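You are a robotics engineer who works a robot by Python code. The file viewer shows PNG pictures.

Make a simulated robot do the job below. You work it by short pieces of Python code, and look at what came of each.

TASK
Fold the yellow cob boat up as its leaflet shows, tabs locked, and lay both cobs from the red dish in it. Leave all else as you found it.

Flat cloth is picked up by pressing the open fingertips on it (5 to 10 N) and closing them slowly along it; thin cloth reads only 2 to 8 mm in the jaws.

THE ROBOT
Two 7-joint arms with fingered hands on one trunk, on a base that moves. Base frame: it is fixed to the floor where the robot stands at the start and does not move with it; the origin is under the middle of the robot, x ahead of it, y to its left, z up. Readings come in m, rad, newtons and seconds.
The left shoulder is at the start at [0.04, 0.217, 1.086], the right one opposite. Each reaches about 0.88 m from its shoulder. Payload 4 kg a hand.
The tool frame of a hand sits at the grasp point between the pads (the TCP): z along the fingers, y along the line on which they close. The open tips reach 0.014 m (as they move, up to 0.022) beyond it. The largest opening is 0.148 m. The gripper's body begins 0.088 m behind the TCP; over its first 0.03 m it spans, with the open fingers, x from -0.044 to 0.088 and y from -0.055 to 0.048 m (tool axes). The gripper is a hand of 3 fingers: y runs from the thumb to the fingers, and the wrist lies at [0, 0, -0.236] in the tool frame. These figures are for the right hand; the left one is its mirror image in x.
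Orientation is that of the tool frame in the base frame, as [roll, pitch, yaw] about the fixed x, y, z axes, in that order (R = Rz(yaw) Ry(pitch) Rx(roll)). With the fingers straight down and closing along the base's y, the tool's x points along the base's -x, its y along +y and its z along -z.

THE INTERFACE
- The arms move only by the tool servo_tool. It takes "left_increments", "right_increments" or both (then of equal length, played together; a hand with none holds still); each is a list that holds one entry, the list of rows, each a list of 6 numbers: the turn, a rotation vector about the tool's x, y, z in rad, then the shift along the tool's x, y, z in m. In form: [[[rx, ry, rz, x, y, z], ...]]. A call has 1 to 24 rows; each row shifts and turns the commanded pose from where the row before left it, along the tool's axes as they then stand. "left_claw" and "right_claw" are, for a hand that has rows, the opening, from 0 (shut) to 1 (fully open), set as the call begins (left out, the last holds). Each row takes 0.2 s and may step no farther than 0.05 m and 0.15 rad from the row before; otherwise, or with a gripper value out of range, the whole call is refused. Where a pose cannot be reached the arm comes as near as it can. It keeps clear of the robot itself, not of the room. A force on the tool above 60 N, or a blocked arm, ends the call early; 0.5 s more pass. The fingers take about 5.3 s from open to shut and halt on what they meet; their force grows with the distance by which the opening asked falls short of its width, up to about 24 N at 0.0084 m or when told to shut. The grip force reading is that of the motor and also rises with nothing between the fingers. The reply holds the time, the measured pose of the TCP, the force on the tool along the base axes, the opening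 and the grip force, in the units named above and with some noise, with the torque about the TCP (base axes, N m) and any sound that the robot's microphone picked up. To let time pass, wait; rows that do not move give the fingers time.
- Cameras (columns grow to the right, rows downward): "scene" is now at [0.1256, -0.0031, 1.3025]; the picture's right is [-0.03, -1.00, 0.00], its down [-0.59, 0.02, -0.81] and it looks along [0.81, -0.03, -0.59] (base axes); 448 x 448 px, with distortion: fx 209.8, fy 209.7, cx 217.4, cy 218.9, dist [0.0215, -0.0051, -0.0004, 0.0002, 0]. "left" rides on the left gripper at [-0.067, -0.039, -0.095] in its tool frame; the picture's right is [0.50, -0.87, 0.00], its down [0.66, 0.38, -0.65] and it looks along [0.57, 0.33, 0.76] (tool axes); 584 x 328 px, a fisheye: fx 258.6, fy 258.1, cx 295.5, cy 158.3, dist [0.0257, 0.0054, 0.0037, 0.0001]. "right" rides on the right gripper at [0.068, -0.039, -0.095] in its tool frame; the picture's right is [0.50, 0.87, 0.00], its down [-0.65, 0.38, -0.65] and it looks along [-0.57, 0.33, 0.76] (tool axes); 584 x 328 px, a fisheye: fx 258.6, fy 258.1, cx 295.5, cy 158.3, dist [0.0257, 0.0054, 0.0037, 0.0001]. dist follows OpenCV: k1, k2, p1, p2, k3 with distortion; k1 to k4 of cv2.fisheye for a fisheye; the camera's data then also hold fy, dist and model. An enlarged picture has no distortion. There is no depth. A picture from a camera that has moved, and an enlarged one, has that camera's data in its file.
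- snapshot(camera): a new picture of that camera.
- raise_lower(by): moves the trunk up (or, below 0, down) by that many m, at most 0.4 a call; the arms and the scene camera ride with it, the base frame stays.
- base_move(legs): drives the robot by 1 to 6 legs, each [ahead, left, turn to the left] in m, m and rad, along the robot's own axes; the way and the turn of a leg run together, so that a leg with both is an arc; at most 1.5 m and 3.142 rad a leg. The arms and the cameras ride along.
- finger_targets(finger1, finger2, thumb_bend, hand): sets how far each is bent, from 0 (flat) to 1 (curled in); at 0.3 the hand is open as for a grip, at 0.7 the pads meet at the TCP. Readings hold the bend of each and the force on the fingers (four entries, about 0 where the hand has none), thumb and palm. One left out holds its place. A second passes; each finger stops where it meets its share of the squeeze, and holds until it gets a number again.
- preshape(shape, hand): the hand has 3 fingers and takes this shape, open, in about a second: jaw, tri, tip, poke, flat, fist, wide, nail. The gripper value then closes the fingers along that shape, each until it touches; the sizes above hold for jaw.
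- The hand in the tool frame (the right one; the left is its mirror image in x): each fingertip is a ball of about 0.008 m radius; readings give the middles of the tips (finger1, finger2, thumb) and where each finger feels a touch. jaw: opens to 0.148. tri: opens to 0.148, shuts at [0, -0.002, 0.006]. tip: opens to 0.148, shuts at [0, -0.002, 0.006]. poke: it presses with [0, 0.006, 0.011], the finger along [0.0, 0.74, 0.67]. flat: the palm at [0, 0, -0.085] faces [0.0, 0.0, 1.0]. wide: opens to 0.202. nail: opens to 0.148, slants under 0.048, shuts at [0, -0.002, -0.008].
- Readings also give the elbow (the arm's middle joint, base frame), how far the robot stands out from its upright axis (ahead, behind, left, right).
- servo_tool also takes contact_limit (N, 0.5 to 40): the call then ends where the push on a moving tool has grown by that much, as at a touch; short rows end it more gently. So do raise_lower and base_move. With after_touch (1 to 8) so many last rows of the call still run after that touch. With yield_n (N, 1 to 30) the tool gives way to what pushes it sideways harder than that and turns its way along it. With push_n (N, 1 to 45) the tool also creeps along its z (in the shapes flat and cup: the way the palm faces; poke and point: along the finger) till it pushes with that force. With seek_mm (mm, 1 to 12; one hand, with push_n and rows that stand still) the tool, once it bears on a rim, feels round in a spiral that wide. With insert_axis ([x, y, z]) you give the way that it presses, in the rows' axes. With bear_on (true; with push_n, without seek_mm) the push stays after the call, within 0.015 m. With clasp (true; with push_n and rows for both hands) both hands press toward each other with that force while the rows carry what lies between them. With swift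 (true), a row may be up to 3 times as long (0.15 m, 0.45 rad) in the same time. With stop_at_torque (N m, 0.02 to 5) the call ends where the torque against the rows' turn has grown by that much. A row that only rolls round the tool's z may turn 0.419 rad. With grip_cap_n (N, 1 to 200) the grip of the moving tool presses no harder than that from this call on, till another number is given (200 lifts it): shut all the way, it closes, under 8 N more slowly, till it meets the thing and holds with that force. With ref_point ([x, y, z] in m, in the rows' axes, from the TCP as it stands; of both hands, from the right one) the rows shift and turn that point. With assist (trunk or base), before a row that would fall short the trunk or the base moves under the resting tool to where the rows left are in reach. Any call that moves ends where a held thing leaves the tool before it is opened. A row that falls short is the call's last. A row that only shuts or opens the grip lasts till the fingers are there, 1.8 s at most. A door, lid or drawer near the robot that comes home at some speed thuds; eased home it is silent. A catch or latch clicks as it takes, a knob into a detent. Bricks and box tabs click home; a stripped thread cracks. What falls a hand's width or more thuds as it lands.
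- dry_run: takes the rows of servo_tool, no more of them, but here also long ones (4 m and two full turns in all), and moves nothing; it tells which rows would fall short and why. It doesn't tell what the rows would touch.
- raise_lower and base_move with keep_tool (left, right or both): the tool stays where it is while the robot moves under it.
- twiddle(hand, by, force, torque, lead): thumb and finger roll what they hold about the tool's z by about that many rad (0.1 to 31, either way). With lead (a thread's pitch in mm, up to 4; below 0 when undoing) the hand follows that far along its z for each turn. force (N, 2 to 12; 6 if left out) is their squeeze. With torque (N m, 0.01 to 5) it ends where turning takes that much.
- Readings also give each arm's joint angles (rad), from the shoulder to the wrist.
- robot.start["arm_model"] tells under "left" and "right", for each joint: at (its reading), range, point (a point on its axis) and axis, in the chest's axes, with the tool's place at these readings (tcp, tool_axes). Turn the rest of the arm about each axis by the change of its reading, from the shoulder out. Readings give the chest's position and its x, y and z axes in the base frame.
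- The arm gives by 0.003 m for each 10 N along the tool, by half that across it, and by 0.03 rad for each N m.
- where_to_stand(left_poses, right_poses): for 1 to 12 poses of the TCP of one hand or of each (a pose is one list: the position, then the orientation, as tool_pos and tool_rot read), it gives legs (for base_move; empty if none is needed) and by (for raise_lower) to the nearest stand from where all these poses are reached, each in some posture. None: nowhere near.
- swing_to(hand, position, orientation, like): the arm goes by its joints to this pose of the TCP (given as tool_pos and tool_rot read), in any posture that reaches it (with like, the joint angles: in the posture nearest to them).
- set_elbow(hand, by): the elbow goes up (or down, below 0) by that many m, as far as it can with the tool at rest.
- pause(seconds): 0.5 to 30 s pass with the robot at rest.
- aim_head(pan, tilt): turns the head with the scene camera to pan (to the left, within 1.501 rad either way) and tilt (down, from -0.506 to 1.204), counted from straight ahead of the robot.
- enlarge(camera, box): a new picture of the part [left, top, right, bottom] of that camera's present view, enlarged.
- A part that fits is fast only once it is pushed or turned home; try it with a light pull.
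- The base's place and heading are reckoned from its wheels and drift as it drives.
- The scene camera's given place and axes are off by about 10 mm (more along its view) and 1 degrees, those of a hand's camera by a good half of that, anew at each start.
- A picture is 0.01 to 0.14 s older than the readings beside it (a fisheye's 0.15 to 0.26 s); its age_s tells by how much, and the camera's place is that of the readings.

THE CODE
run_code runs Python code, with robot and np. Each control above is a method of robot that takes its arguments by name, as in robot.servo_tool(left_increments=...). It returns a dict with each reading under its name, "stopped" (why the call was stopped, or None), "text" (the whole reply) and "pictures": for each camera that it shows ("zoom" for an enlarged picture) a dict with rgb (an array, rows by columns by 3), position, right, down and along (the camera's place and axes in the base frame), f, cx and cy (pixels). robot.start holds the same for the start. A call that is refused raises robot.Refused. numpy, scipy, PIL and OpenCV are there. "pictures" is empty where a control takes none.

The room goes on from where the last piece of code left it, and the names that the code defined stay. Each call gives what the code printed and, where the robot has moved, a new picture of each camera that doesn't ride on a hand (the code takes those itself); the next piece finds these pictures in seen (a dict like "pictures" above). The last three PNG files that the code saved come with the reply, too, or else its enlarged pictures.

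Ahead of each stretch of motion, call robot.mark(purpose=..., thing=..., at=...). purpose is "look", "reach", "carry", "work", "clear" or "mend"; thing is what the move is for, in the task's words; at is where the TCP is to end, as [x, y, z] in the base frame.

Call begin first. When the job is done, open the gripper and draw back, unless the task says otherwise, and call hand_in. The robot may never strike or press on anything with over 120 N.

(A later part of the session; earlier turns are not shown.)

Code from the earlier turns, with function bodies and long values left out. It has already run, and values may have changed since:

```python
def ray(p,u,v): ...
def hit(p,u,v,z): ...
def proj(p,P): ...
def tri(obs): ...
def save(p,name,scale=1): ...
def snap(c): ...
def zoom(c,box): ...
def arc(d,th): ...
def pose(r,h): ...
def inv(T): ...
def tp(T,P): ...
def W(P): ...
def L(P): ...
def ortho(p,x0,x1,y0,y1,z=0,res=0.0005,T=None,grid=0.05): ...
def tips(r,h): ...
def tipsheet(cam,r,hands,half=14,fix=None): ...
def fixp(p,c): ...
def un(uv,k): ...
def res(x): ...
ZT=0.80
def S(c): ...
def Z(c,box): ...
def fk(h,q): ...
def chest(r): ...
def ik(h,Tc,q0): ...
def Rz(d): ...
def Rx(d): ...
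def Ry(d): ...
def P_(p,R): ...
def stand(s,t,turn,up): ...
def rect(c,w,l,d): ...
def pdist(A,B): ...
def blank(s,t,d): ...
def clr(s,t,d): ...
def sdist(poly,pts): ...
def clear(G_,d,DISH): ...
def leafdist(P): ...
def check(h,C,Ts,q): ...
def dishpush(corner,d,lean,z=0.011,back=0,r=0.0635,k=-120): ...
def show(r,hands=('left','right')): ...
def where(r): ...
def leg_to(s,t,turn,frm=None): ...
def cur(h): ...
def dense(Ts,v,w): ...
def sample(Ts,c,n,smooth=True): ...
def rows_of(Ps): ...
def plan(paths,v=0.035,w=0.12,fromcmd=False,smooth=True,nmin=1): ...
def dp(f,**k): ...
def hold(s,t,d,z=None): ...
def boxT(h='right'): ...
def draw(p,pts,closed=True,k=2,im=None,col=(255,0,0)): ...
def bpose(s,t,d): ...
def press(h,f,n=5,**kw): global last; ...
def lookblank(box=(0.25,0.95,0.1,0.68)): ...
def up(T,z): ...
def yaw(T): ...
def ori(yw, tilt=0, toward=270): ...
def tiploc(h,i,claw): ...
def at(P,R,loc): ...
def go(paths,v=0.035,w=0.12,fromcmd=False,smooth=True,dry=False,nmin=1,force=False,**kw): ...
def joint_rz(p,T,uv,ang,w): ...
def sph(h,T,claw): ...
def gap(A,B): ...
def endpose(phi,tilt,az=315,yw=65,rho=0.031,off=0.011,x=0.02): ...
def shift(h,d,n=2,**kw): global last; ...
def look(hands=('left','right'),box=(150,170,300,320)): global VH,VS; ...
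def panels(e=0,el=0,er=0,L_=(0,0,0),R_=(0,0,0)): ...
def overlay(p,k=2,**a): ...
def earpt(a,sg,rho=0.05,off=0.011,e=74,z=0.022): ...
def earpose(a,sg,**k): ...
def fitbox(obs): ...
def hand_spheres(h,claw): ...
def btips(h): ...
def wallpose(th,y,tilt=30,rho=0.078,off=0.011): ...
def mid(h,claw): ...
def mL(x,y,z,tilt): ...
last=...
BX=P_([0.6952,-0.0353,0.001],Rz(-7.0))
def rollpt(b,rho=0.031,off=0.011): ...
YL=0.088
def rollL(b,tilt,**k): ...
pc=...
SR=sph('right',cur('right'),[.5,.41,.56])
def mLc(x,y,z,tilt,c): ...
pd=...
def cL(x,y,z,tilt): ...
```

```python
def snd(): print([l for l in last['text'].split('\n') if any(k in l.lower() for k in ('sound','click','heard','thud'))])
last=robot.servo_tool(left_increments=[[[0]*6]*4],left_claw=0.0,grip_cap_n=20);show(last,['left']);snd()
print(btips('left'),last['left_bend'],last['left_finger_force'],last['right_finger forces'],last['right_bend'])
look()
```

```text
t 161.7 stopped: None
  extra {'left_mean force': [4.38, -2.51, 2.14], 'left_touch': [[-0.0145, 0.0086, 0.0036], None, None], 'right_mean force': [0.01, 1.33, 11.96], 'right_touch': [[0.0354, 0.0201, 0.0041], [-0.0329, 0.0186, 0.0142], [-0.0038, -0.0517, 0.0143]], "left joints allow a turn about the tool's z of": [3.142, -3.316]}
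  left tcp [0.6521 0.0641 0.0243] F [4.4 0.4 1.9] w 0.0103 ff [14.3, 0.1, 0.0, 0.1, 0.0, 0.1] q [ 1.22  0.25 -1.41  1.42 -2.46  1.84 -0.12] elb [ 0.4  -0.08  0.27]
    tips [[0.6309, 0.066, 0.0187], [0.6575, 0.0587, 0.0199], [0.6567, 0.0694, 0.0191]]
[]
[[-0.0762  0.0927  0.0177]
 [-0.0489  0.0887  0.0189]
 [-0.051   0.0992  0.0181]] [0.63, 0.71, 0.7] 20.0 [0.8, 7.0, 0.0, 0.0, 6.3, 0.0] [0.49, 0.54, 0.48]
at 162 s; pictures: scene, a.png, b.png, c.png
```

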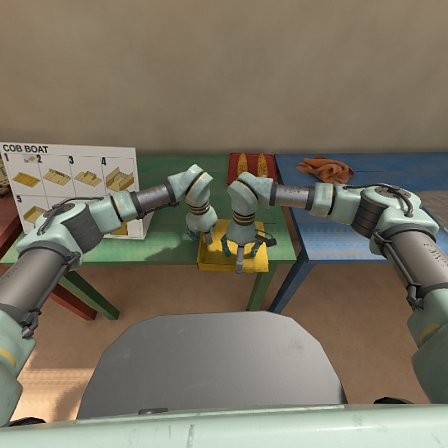

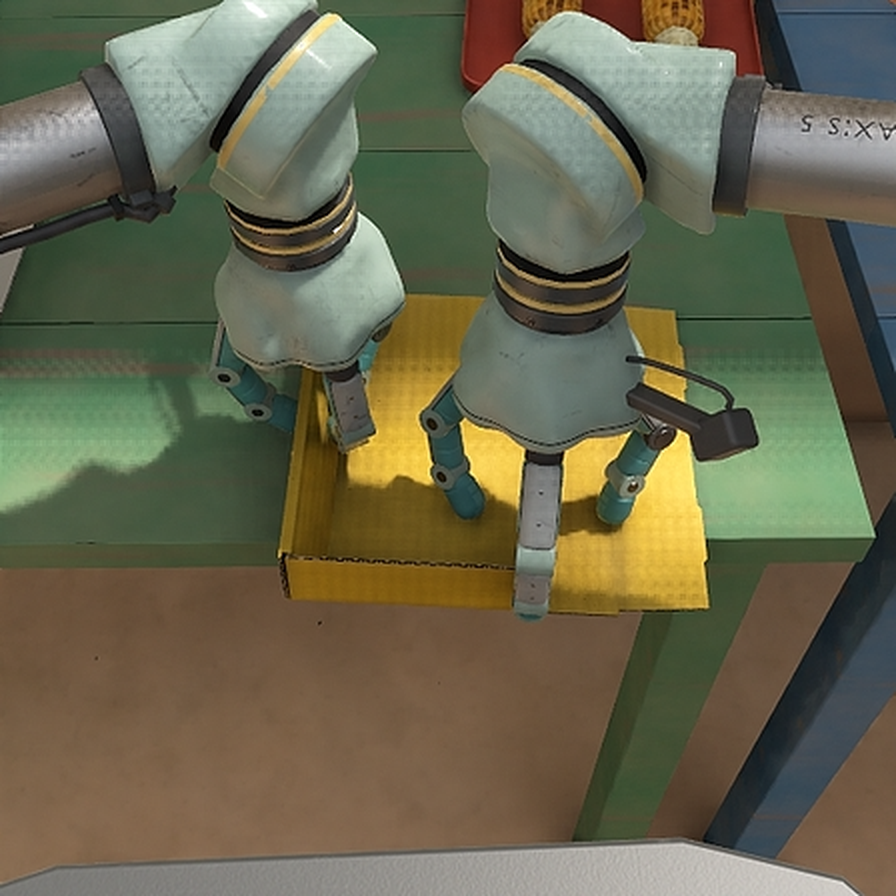

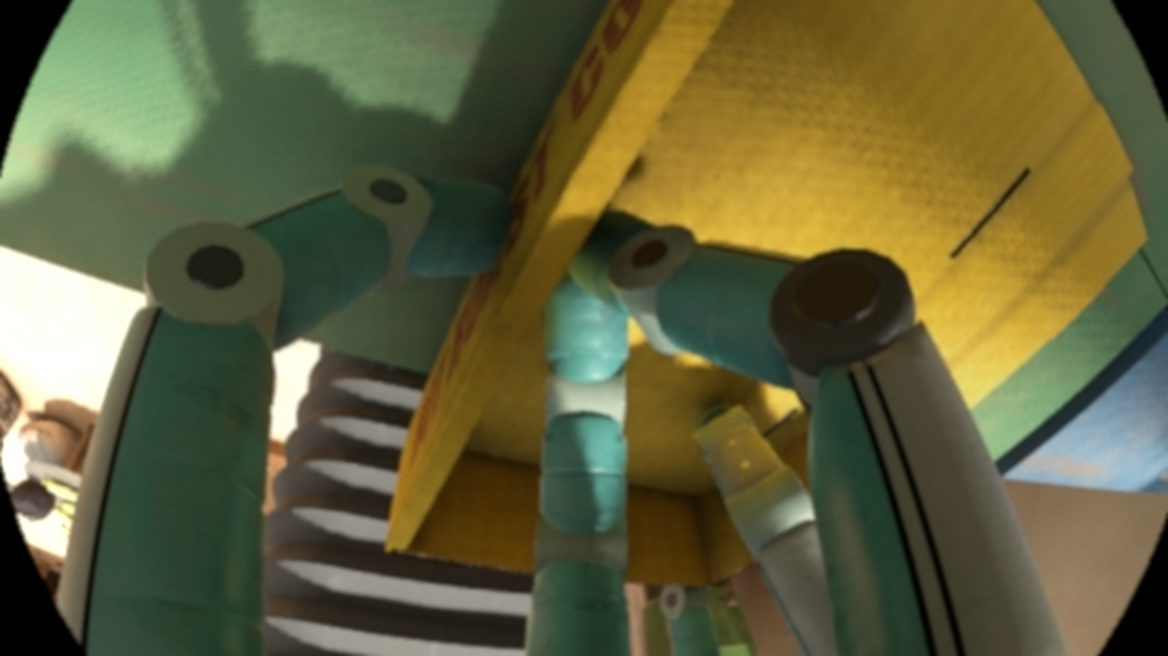

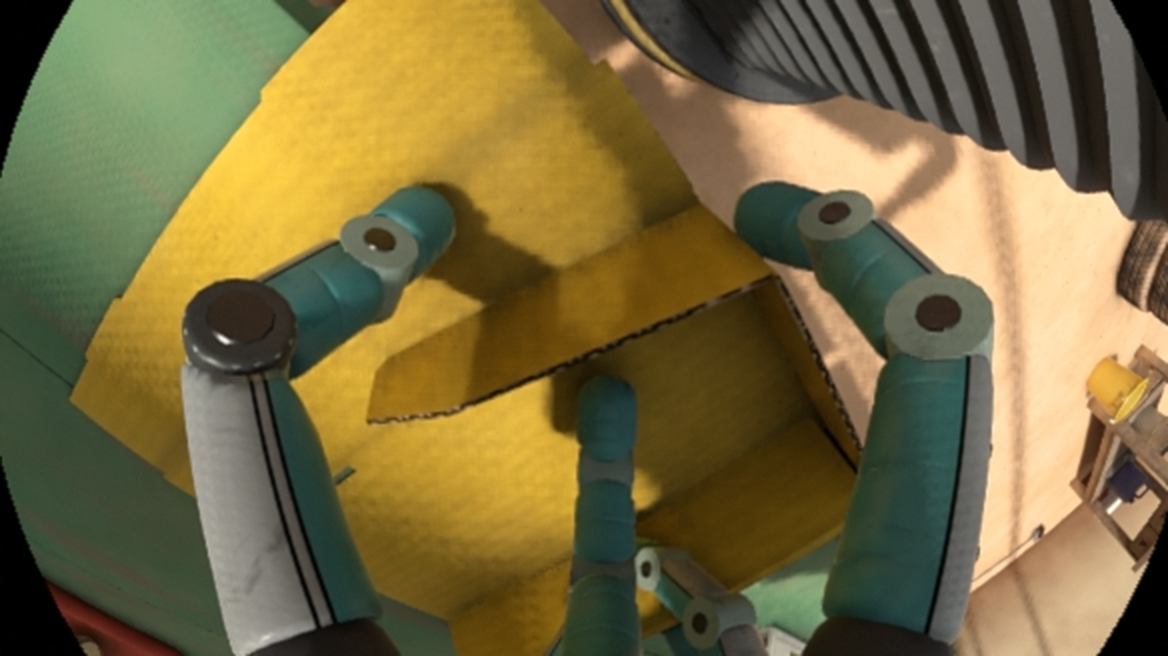

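```python
BX=fitbox([(VS,(708,607),(.155,.005)),(VS,(675,309),(.155,.207)),(VS,(291,599),(-.0635,-0.001))])
print(btips('left'),btips('right'))
za=Z('right',[300,160,450,300]);save(overlay(za,e=90,er=78,el=89,L_=(90,82,82)),'a.png')
zb=Z('scene',[190,225,240,275]);save(zb,'b.png',2)
zc=Z('left',[170,150,300,300]);save(zc,'c.png',2)
print(last['text'])
```

```text
box [ 0.6947 -0.0397] -3.6774139100878513 0.001451551914815316
[[-0.0704  0.1014  0.0177]
 [-0.0435  0.0958  0.0189]
 [-0.0449  0.1064  0.0181]] [[ 0.0592 -0.0085  0.0242]
 [ 0.0303  0.056   0.0107]
 [ 0.1047  0.0571  0.0107]]
clock: 161.7
left_tool_pos: [1.668, -0.6283, 0.8243]
left_tool_rot: [-3.107, -0.069, -1.305]
left_ft_force: [3.7, -2.4, 1.9]
left_mean force: [4.38, -2.51, 2.14]
left_wrist_torque: [-0.09, -0.1, 0.01]
left_grip_width: 0.0103
left_finger_force: 20.0
left_shape: jaw
left_bend: [0.63, 0.71, 0.7]
left_finger forces: [14.3, 0.1, 0.0, 0.1, 0.0, 0.1]
left_fingertips: [[-0.0184, 0.0114, 0.0039], [0.0072, 0.0012, 0.0049], [0.0001, -0.0068, 0.0055]]
left_touch: [[-0.0145, 0.0086, 0.0036], -, -]
left_joint angles: [1.215, 0.248, -1.408, 1.424, -2.464, 1.845, -0.117]
left_elbow: [1.3756, -0.5897, 1.0705]
right_tool_pos: [1.7111, -0.7489, 0.8206]
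right_tool_rot: [3.042, -0.208, -1.843]
right_ft_force: [-0.5, 1.7, 12.0]
right_mean force: [0.01, 1.33, 11.96]
right_wrist_torque: [0.24, -0.1, 0.12]
right_grip_width: 0.0738
right_finger_force: 0.1
right_shape: jaw
right_bend: [0.49, 0.54, 0.48]
right_finger forces: [0.8, 7.0, 0.0, 0.0, 6.3, 0.0]
right_fingertips: [[0.0409, 0.023, 0.0062], [-0.031, 0.0213, 0.0047], [-0.0005, -0.0466, 0.0044]]
right_touch: [[0.0354, 0.0201, 0.0041], [-0.0329, 0.0186, 0.0142], [-0.0038, -0.0517, 0.0143]]
right_joint angles: [1.302, 0.422, -1.602, 1.611, -2.175, 1.815, 1.843]
right_elbow: [1.8729, -0.9561, 1.099]
left joints allow a turn about the tool's z of: [3.142, -3.316]
trunk travel left (down, up): [-0.361, 0.145]
robot x, y, heading: [1.3825, -1.0598, 0.947]
stands out: [0.626, 0.276, 0.346, 0.403]
chest position: [1.3809, -1.0566, 1.1886]
chest axes: [[0.586, 0.8103, -0.0042], [-0.8103, 0.586, 0.0006], [0.003, 0.003, 1.0]]
head pan, tilt: [-0.051, 0.85]
at 162 s; pictures: a.png, b.png, c.png
```

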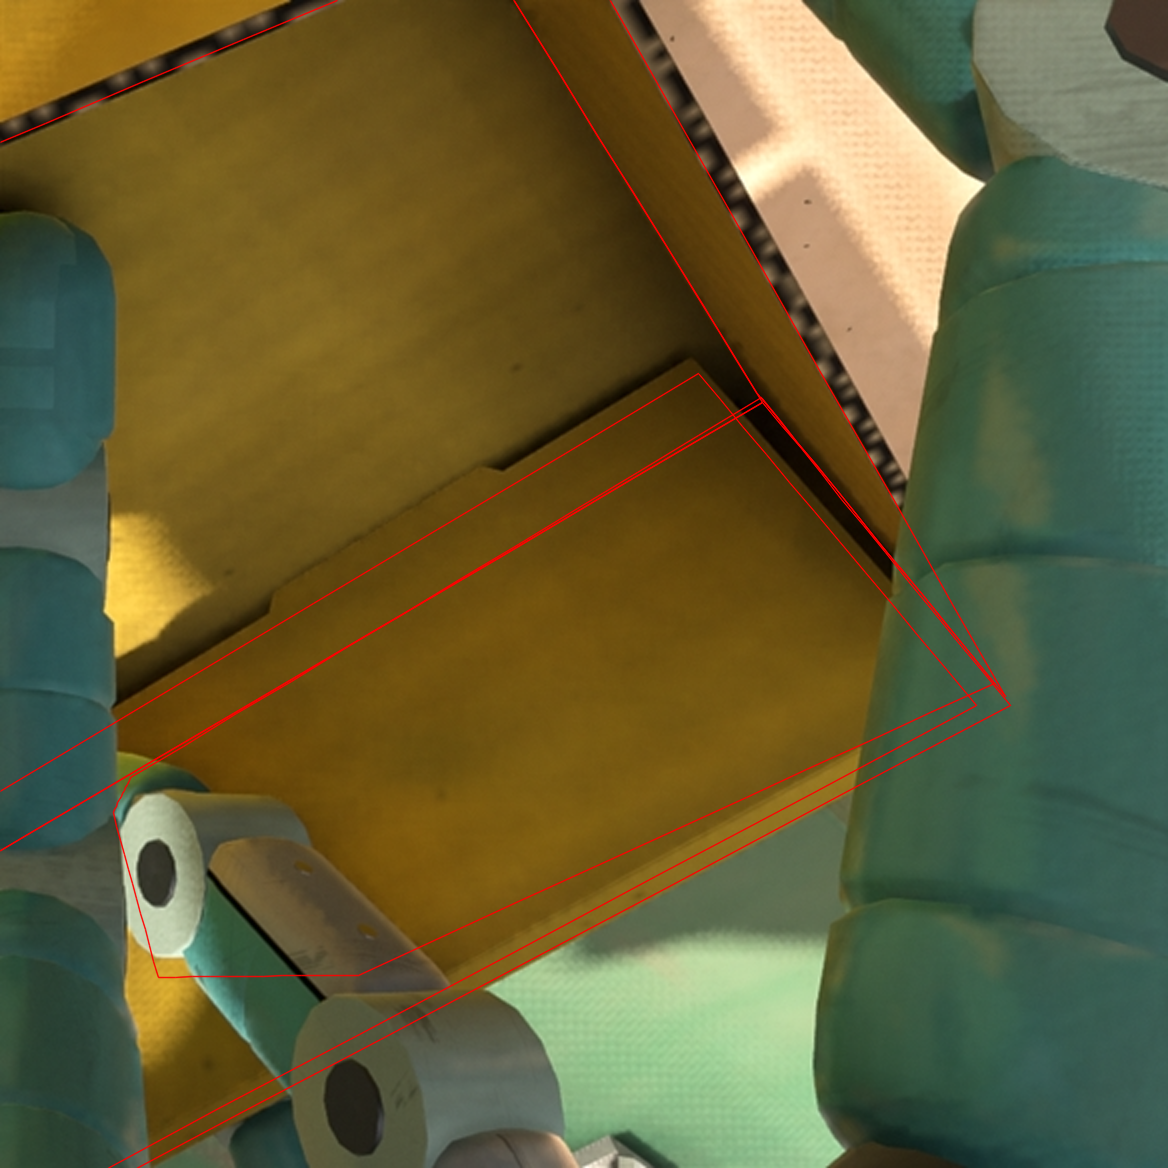

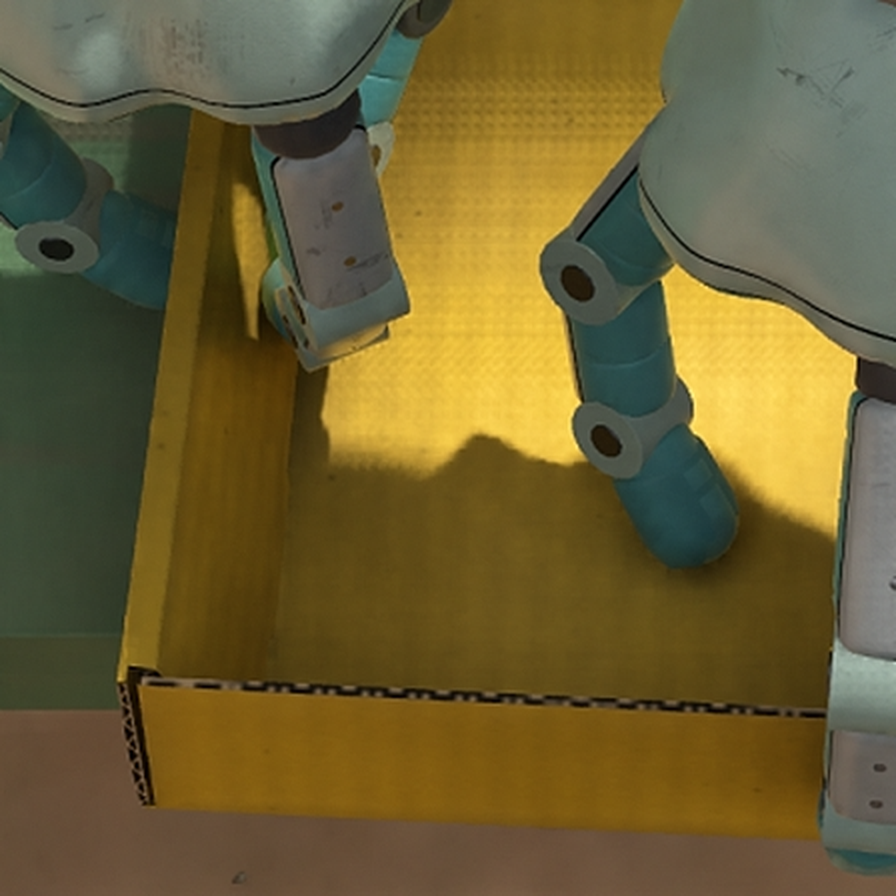

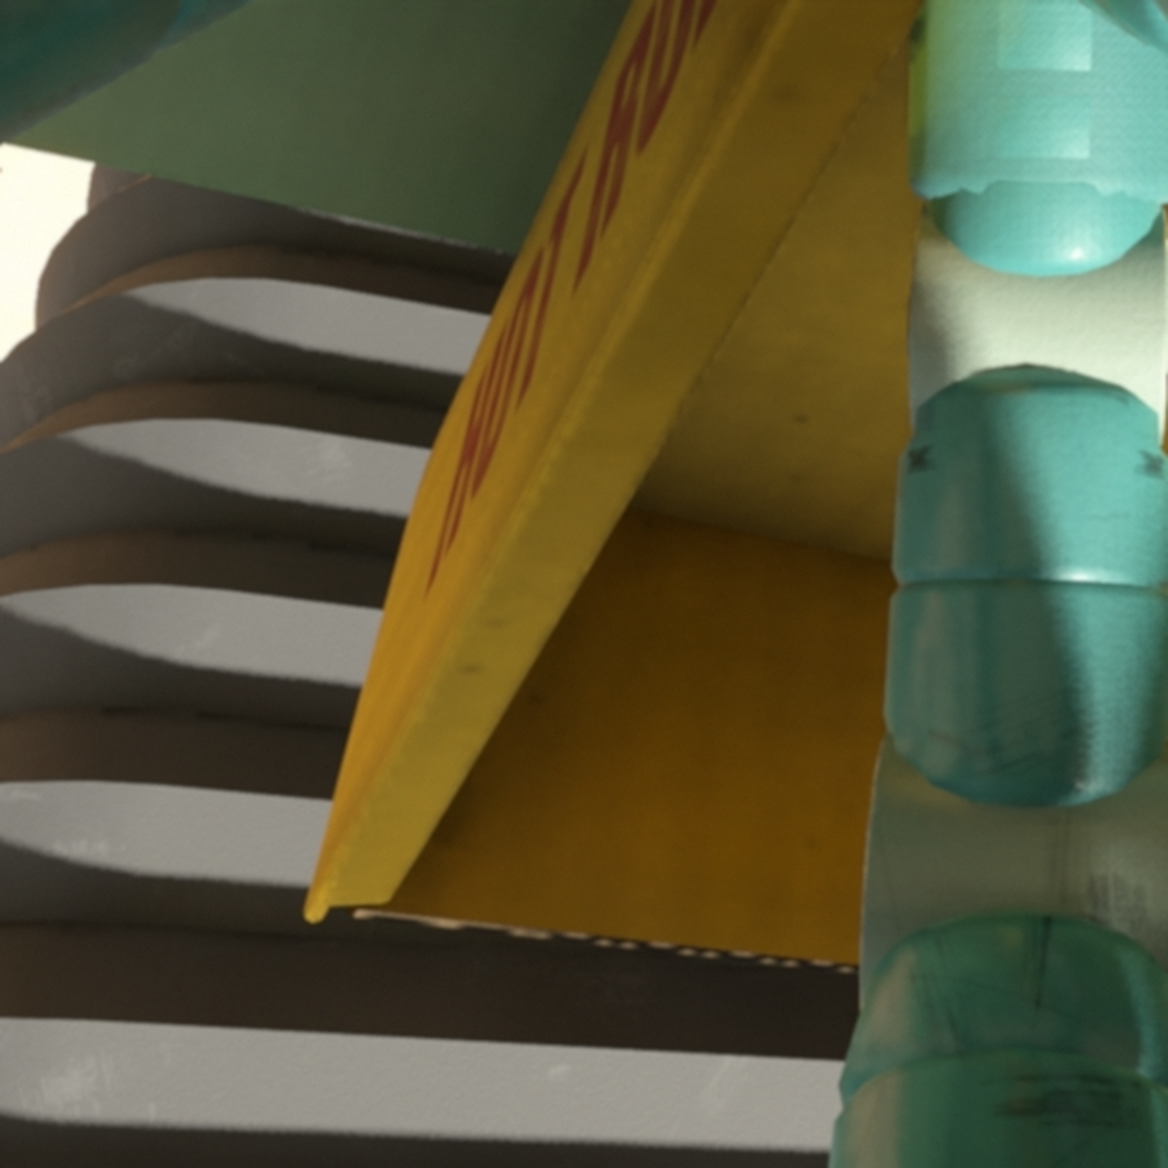

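```python
def about(T,P,R): return P_(P+R@(T[:3,3]-P),R@T[:3,:3])
def bRy(d): return BX[:3,:3]@Ry(d)@BX[:3,:3].T
T=cur('left');p1=L(tips(last,'left'))[0]
T2=about(T,p1,bRy(-10));T2[:3,3]+=[0.002,0,-0.002]
go({'left':[T2]},nmin=6,claw={'left':0.0},grip_cap_n=200);snd()
print(btips('left'),last['left_bend'],last['left_finger_force'],last['right_finger forces'],last['right_bend'])
za=Z('right',[300,160,450,300]);save(overlay(za,e=90,er=78,el=89,L_=(90,82,82)),'a.png')
zb=Z('scene',[190,225,240,275]);save(zb,'b.png',2)
```

```text
t 163.4 stopped: None
  extra {'left_touch': [[-0.0142, 0.0088, 0.004], None, None], 'right_touch': [[0.035, 0.0196, 0.0038], [-0.0334, 0.0181, 0.015], [-0.0043, -0.0509, 0.0143]], "left joints allow a turn about the tool's z of": [2.967, -3.491]}
  left tcp [0.6501 0.066  0.0262] F [-1.   0.3  0. ] w 0.0091 ff [14.4, 0.0, 0.0, 0.1, 0.1, 0.1] q [ 1.14  0.33 -1.29  1.47 -2.39  1.74 -0.15] elb [ 0.37 -0.1   0.25]
    tips [[0.6309, 0.0676, 0.0185], [0.6549, 0.0616, 0.0225], [0.655, 0.0709, 0.0215]]
    err [-0.0027  0.0018  0.0003] [ 0.0005 -0.0103 -0.0025]
[]
[[-0.0705  0.1029  0.0175]
 [-0.0462  0.0985  0.0215]
 [-0.0467  0.1078  0.0205]] [0.64, 0.71, 0.7] 16.5 [0.8, 7.7, 0.0, 0.0, 6.4, 0.0] [0.49, 0.54, 0.48]
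at 163 s; pictures: scene, a.png, b.png
```

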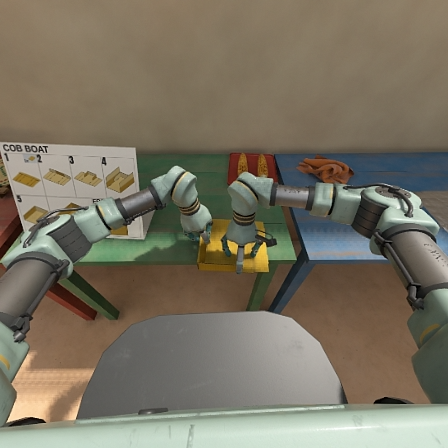

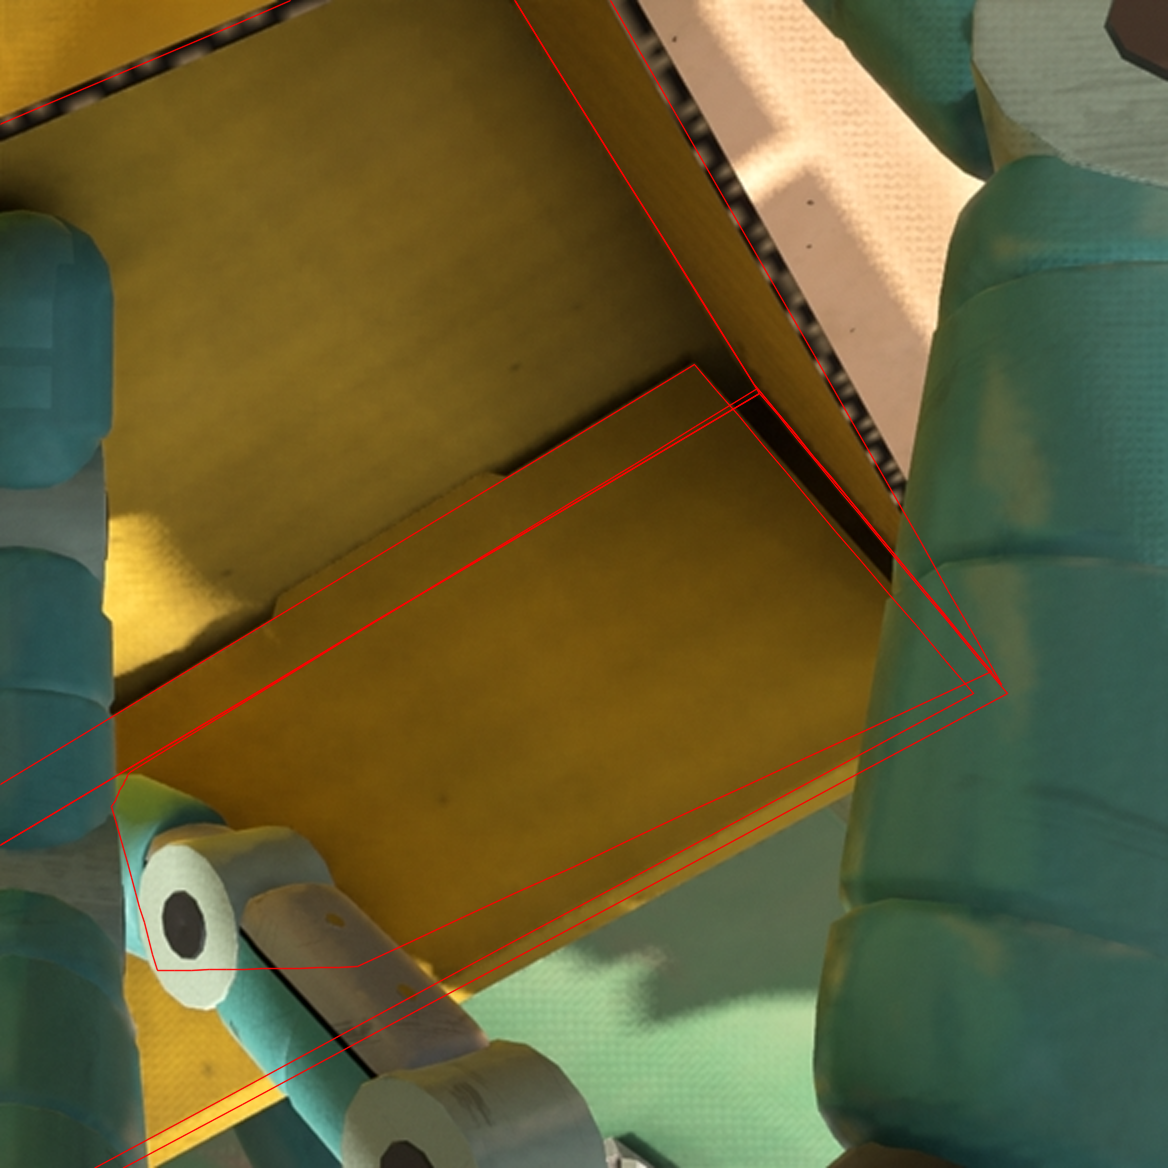

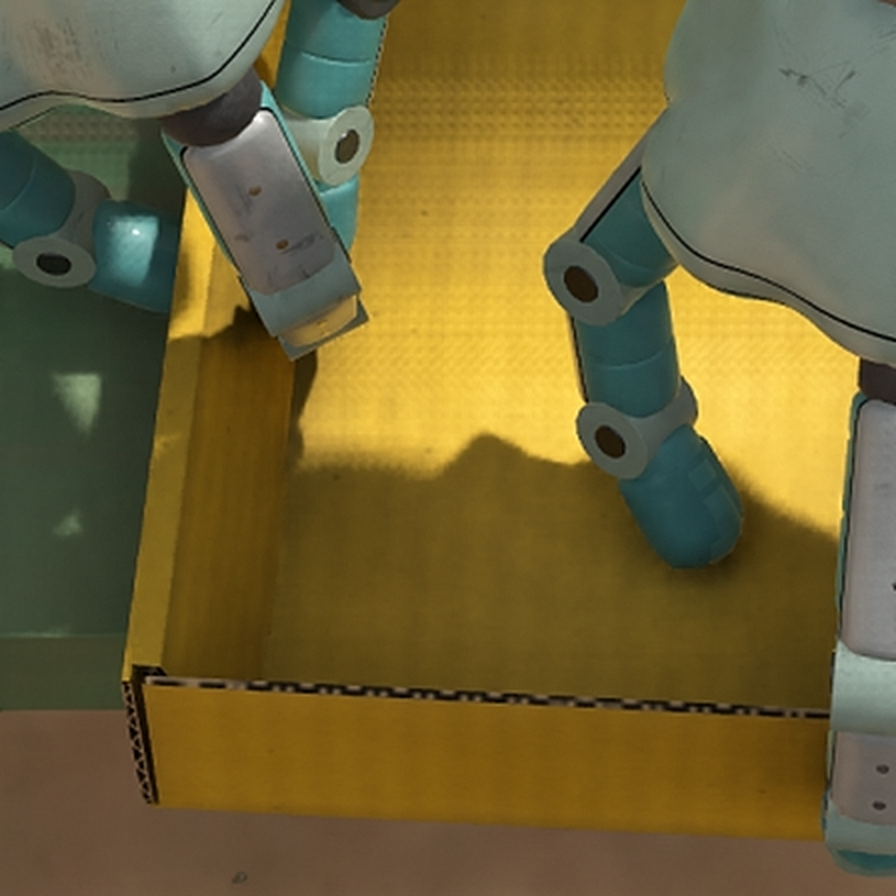

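```python
def bh(p,uv,z=0.0032,k=2): return tp(inv(BX),L(hit(p,*un(uv,k),ZT+z)))
for n,p,uv,z in [('tab a',za,(487,472),.0032),('tab b',za,(277,600),.0032),('corner',za,(694,364),.005),('edge1',zb,(263,670),.004),('edge2',zb,(294,370),.004),('wall out',zb,(146,801),.002),('end corner',zb,(158,803),.002),('top out',zb,(123,680),.047),('top in',zb,(160,668),.048),('end top',zb,(144,681),.047)]:
    print(n,bh(p,uv,z))
print(tp(inv(BX),L(za['position'])),tp(inv(BX),L(zb['position'])))
zc=Z('left',[270,0,400,130]);save(zc,'c.png',2)
zd=Z('scene',[192,255,210,273]);save(zd,'b.png',2)
ze=Z('right',[200,260,290,328]);save(ze,'a.png',2)
```

```text
tab a [-0.0466  0.0329  0.0022]
tab b [-0.0466  0.0644  0.0022]
corner [-0.0469  0.005   0.004 ]
edge1 [-0.0466  0.0254  0.003 ]
edge2 [-0.0463  0.0888  0.003 ]
wall out [-0.0648  0.0001  0.001 ]
end corner [-0.0627 -0.0002  0.001 ]
top out [-0.0655 -0.0014  0.046 ]
top in [-0.0596  0.0005  0.047 ]
end top [-0.062  -0.0014  0.046 ]
[0.1303 0.0147 0.1241] [ 0.0072 -0.3044  0.5987]
at 163 s; pictures: c.png, b.png, a.png
```

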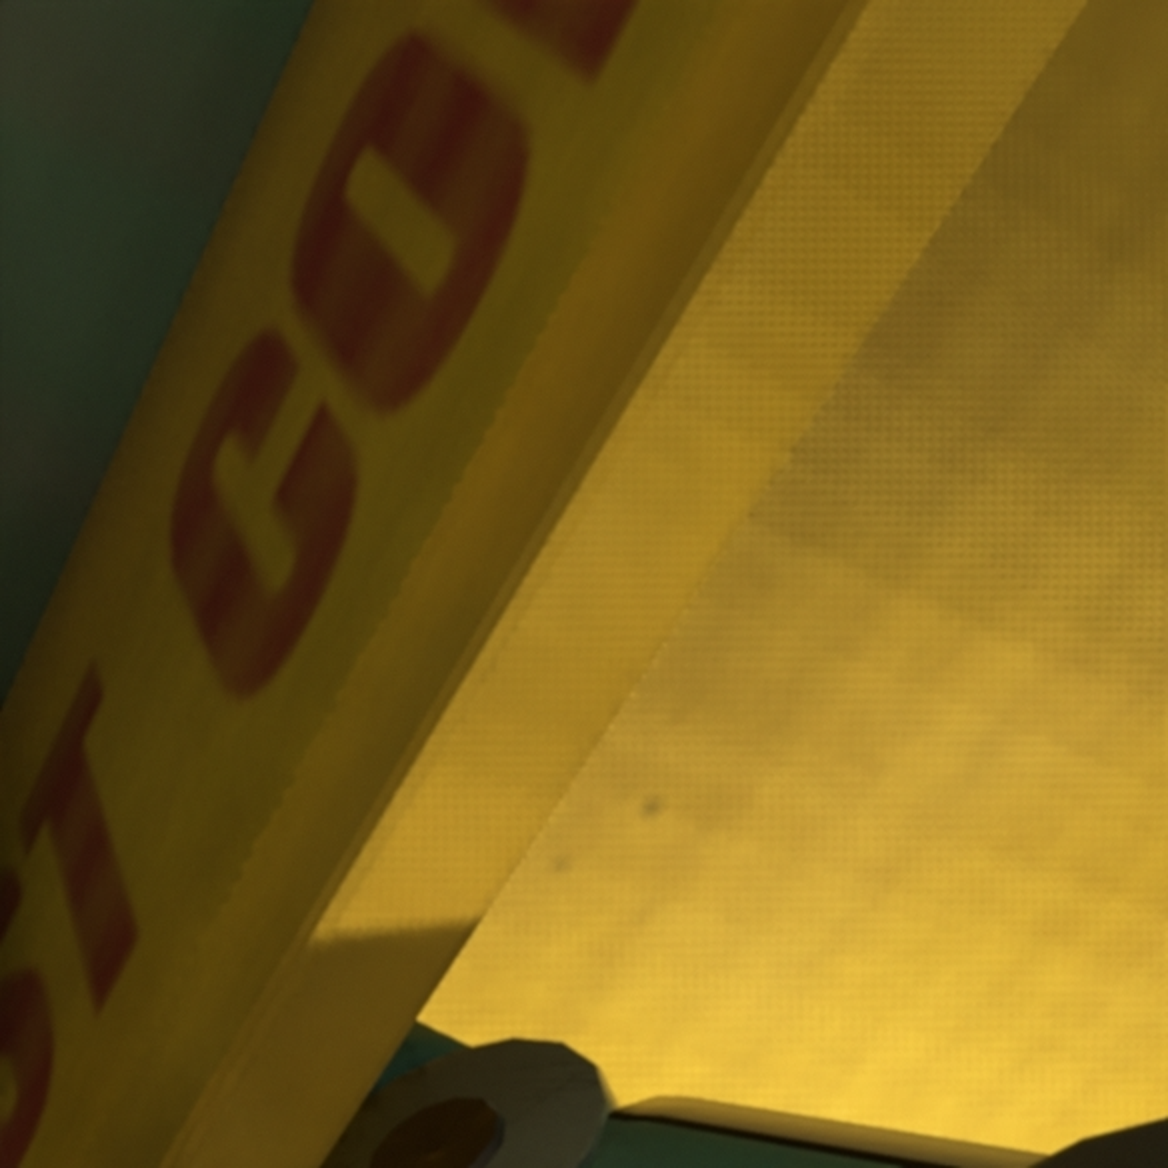

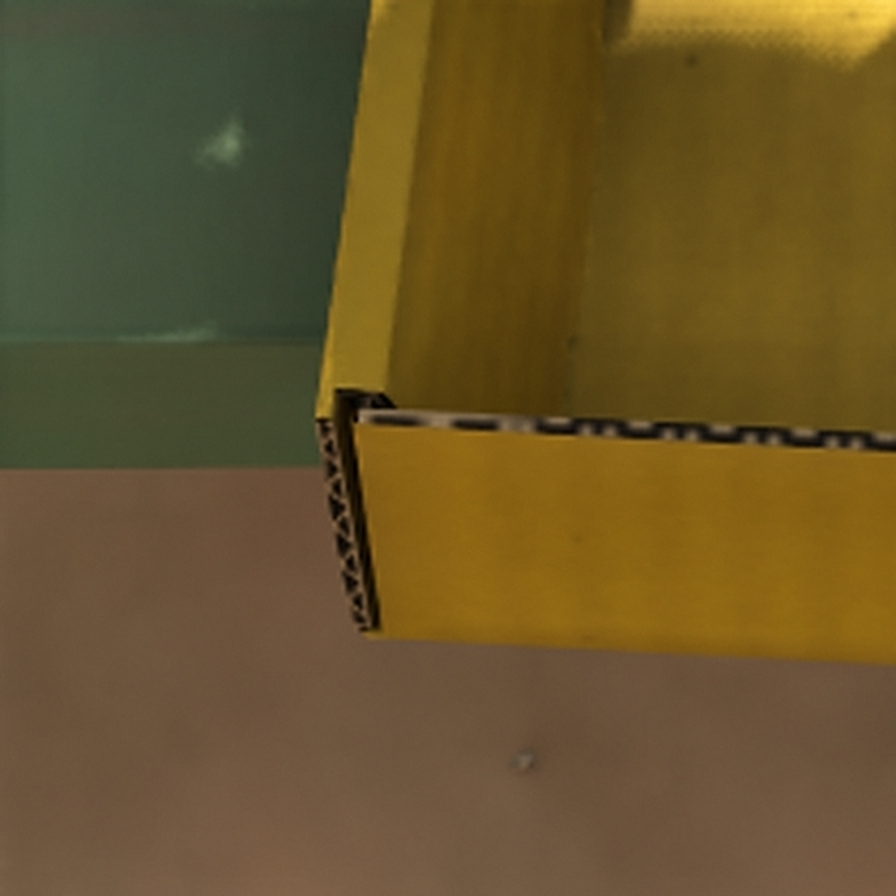

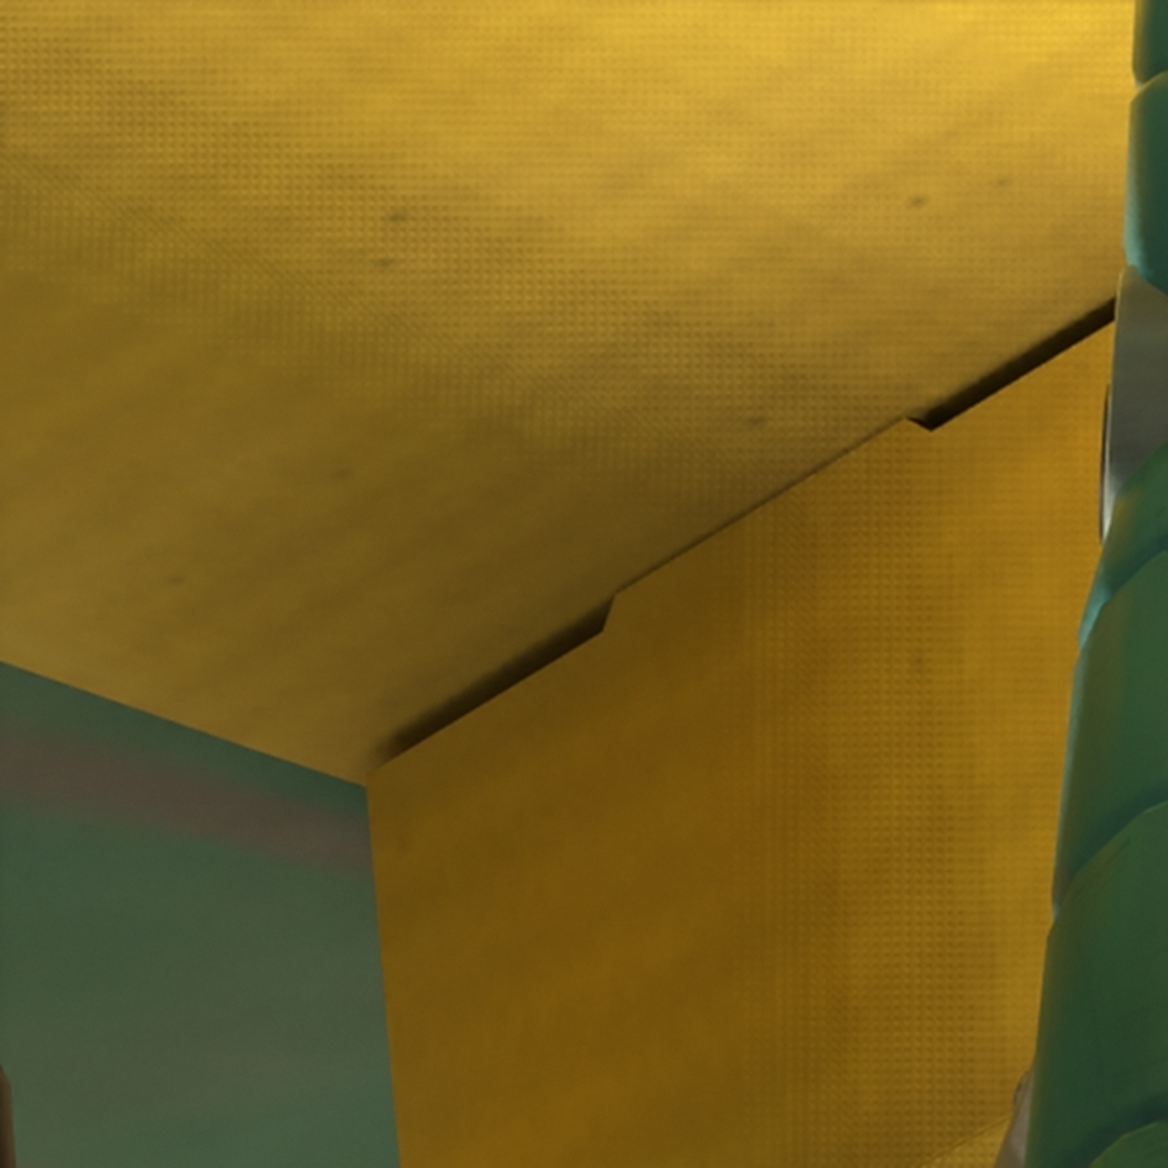

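```python
go({'left':[cL(-0.050,0.103,0.0165,7),cL(-0.048,0.103,0.0085,0)]},nmin=6,claw={'left':0.0},grip_cap_n=5);snd()
print(btips('left'),last['left_bend'],last['left_finger_force'])
last=robot.servo_tool(left_increments=[[[0]*6]*4],left_claw=0.0,grip_cap_n=200);show(last,['left']);snd()
print(btips('left'),last['left_bend'],last['left_finger_force'],last['right_finger forces'],last['right_bend'])
def tabs():
    global za,zb
    za=Z('right',[300,160,450,300]);save(za,'a.png',1.5)
    zb=Z('scene',[190,225,240,275]);save(zb,'b.png',2)
tabs()
```

```text
t 165.1 stopped: None
  extra {'left_touch': [[-0.0171, 0.01, 0.0036], None, None], 'right_touch': [[0.0343, 0.0196, 0.004], [-0.0329, 0.0186, 0.0135], [-0.0041, -0.0506, 0.0139]], "left joints allow a turn about the tool's z of": [3.142, -3.316]}
  left tcp [0.6551 0.0658 0.0188] F [ 0.6 -0.3  8.3] w 0.0094 ff [4.5, 0.0, 0.0, 0.1, 0.0, 0.1] q [ 1.24  0.2  -1.46  1.38 -2.5   1.87 -0.05] elb [ 0.41 -0.08  0.27]
    tips [[0.6297, 0.0675, 0.0154], [0.659, 0.0595, 0.0131], [0.6584, 0.071, 0.0132]]
    err [ 0.0017 -0.0004  0.0033] [0.0006 0.003  0.0009]
[]
[[-0.0717  0.1028  0.0144]
 [-0.042   0.0967  0.0121]
 [-0.0433  0.1081  0.0122]] [0.61, 0.7, 0.7] 5.4
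t 166.0 stopped: None
  extra {'left_mean force': [-1.63, 0.86, 6.85], 'left_touch': [[-0.0138, 0.0087, 0.0035], None, None], 'right_mean force': [0.73, 1.43, 11.4], 'right_touch': [[0.0355, 0.0196, 0.0044], [-0.0327, 0.0174, 0.0137], [-0.004, -0.0515, 0.0138]], "left joints allow a turn about the tool's z of": [3.142, -3.316]}
  left tcp [0.6534 0.0672 0.017 ] F [-4.6 -0.   6.4] w 0.0093 ff [18.5, 0.0, 0.0, 0.0, 0.2, 0.0] q [ 1.23  0.2  -1.46  1.38 -2.5   1.87 -0.05] elb [ 0.41 -0.08  0.27]
    tips [[0.6319, 0.069, 0.0125], [0.6564, 0.0602, 0.0121], [0.655, 0.0703, 0.0133]]
[]
[[-0.0697  0.1044  0.0115]
 [-0.0446  0.0972  0.0111]
 [-0.0467  0.1072  0.0123]] [0.63, 0.71, 0.72] 24.1 [0.5, 7.6, 0.0, 0.0, 6.2, 0.0] [0.49, 0.54, 0.48]
at 166 s; pictures: scene, a.png, b.png
```

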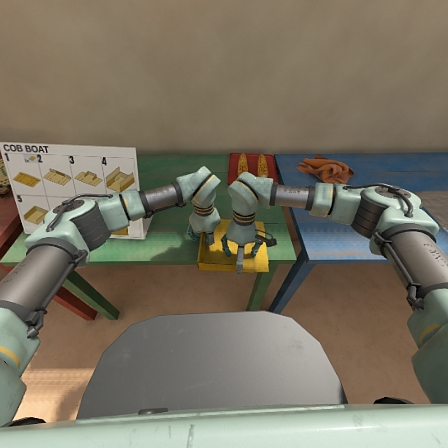

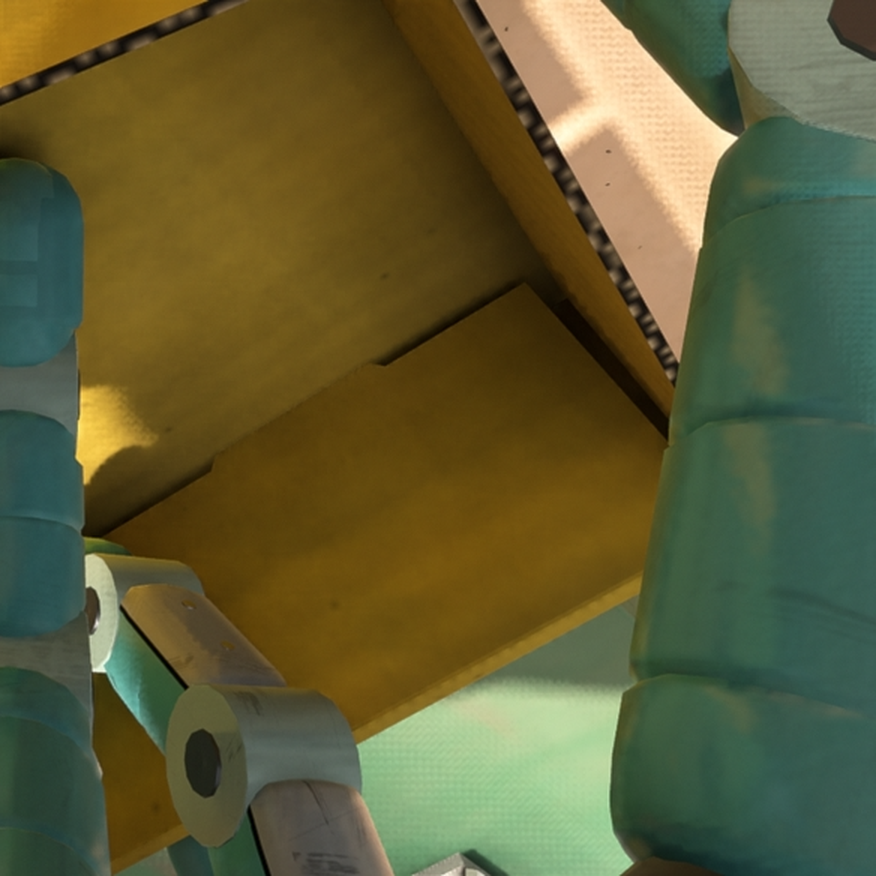

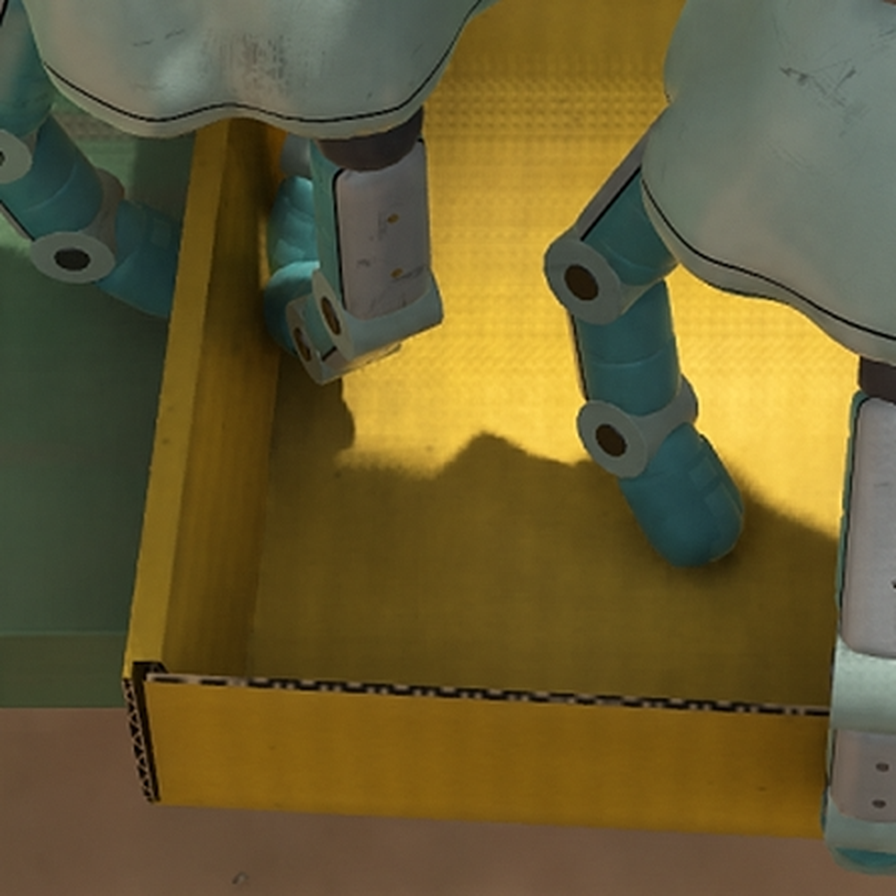

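```python
go({'left':[cL(-0.0555,0.103,0.0125,5)]},nmin=6,claw={'left':0.0},fromcmd=True);snd()
print(btips('left'),last['left_bend'],last['left_finger_force'],last['right_finger forces'],last['right_bend'])
tabs()
```

```text
t 167.9 stopped: None
  extra {'left_touch': [[-0.0092, 0.0063, 0.0023], None, None], 'right_touch': [[0.0349, 0.02, 0.004], [-0.0332, 0.018, 0.0136], [-0.0044, -0.0506, 0.0148]], "left joints allow a turn about the tool's z of": [3.142, -3.316]}
  left tcp [0.6466 0.0659 0.0184] F [1.7 1.4 0.1] w 0.0068 ff [9.4, 0.0, 0.0, 0.0, 0.1, 0.0] q [ 1.2   0.27 -1.4   1.44 -2.47  1.82 -0.05] elb [ 0.39 -0.09  0.26]
    tips [[0.6305, 0.0659, 0.0148], [0.6493, 0.0601, 0.0129], [0.6498, 0.0691, 0.014]]
    err [ 0.0012 -0.0008 -0.0011] [ 0.0059 -0.0005  0.0002]
[]
[[-0.0708  0.1012  0.0138]
 [-0.0517  0.0966  0.0119]
 [-0.0518  0.1057  0.013 ]] [0.67, 0.71, 0.7] 16.8 [1.0, 6.9, 0.1, 0.0, 6.6, 0.0] [0.49, 0.54, 0.48]
at 168 s; pictures: scene, a.png, b.png
```

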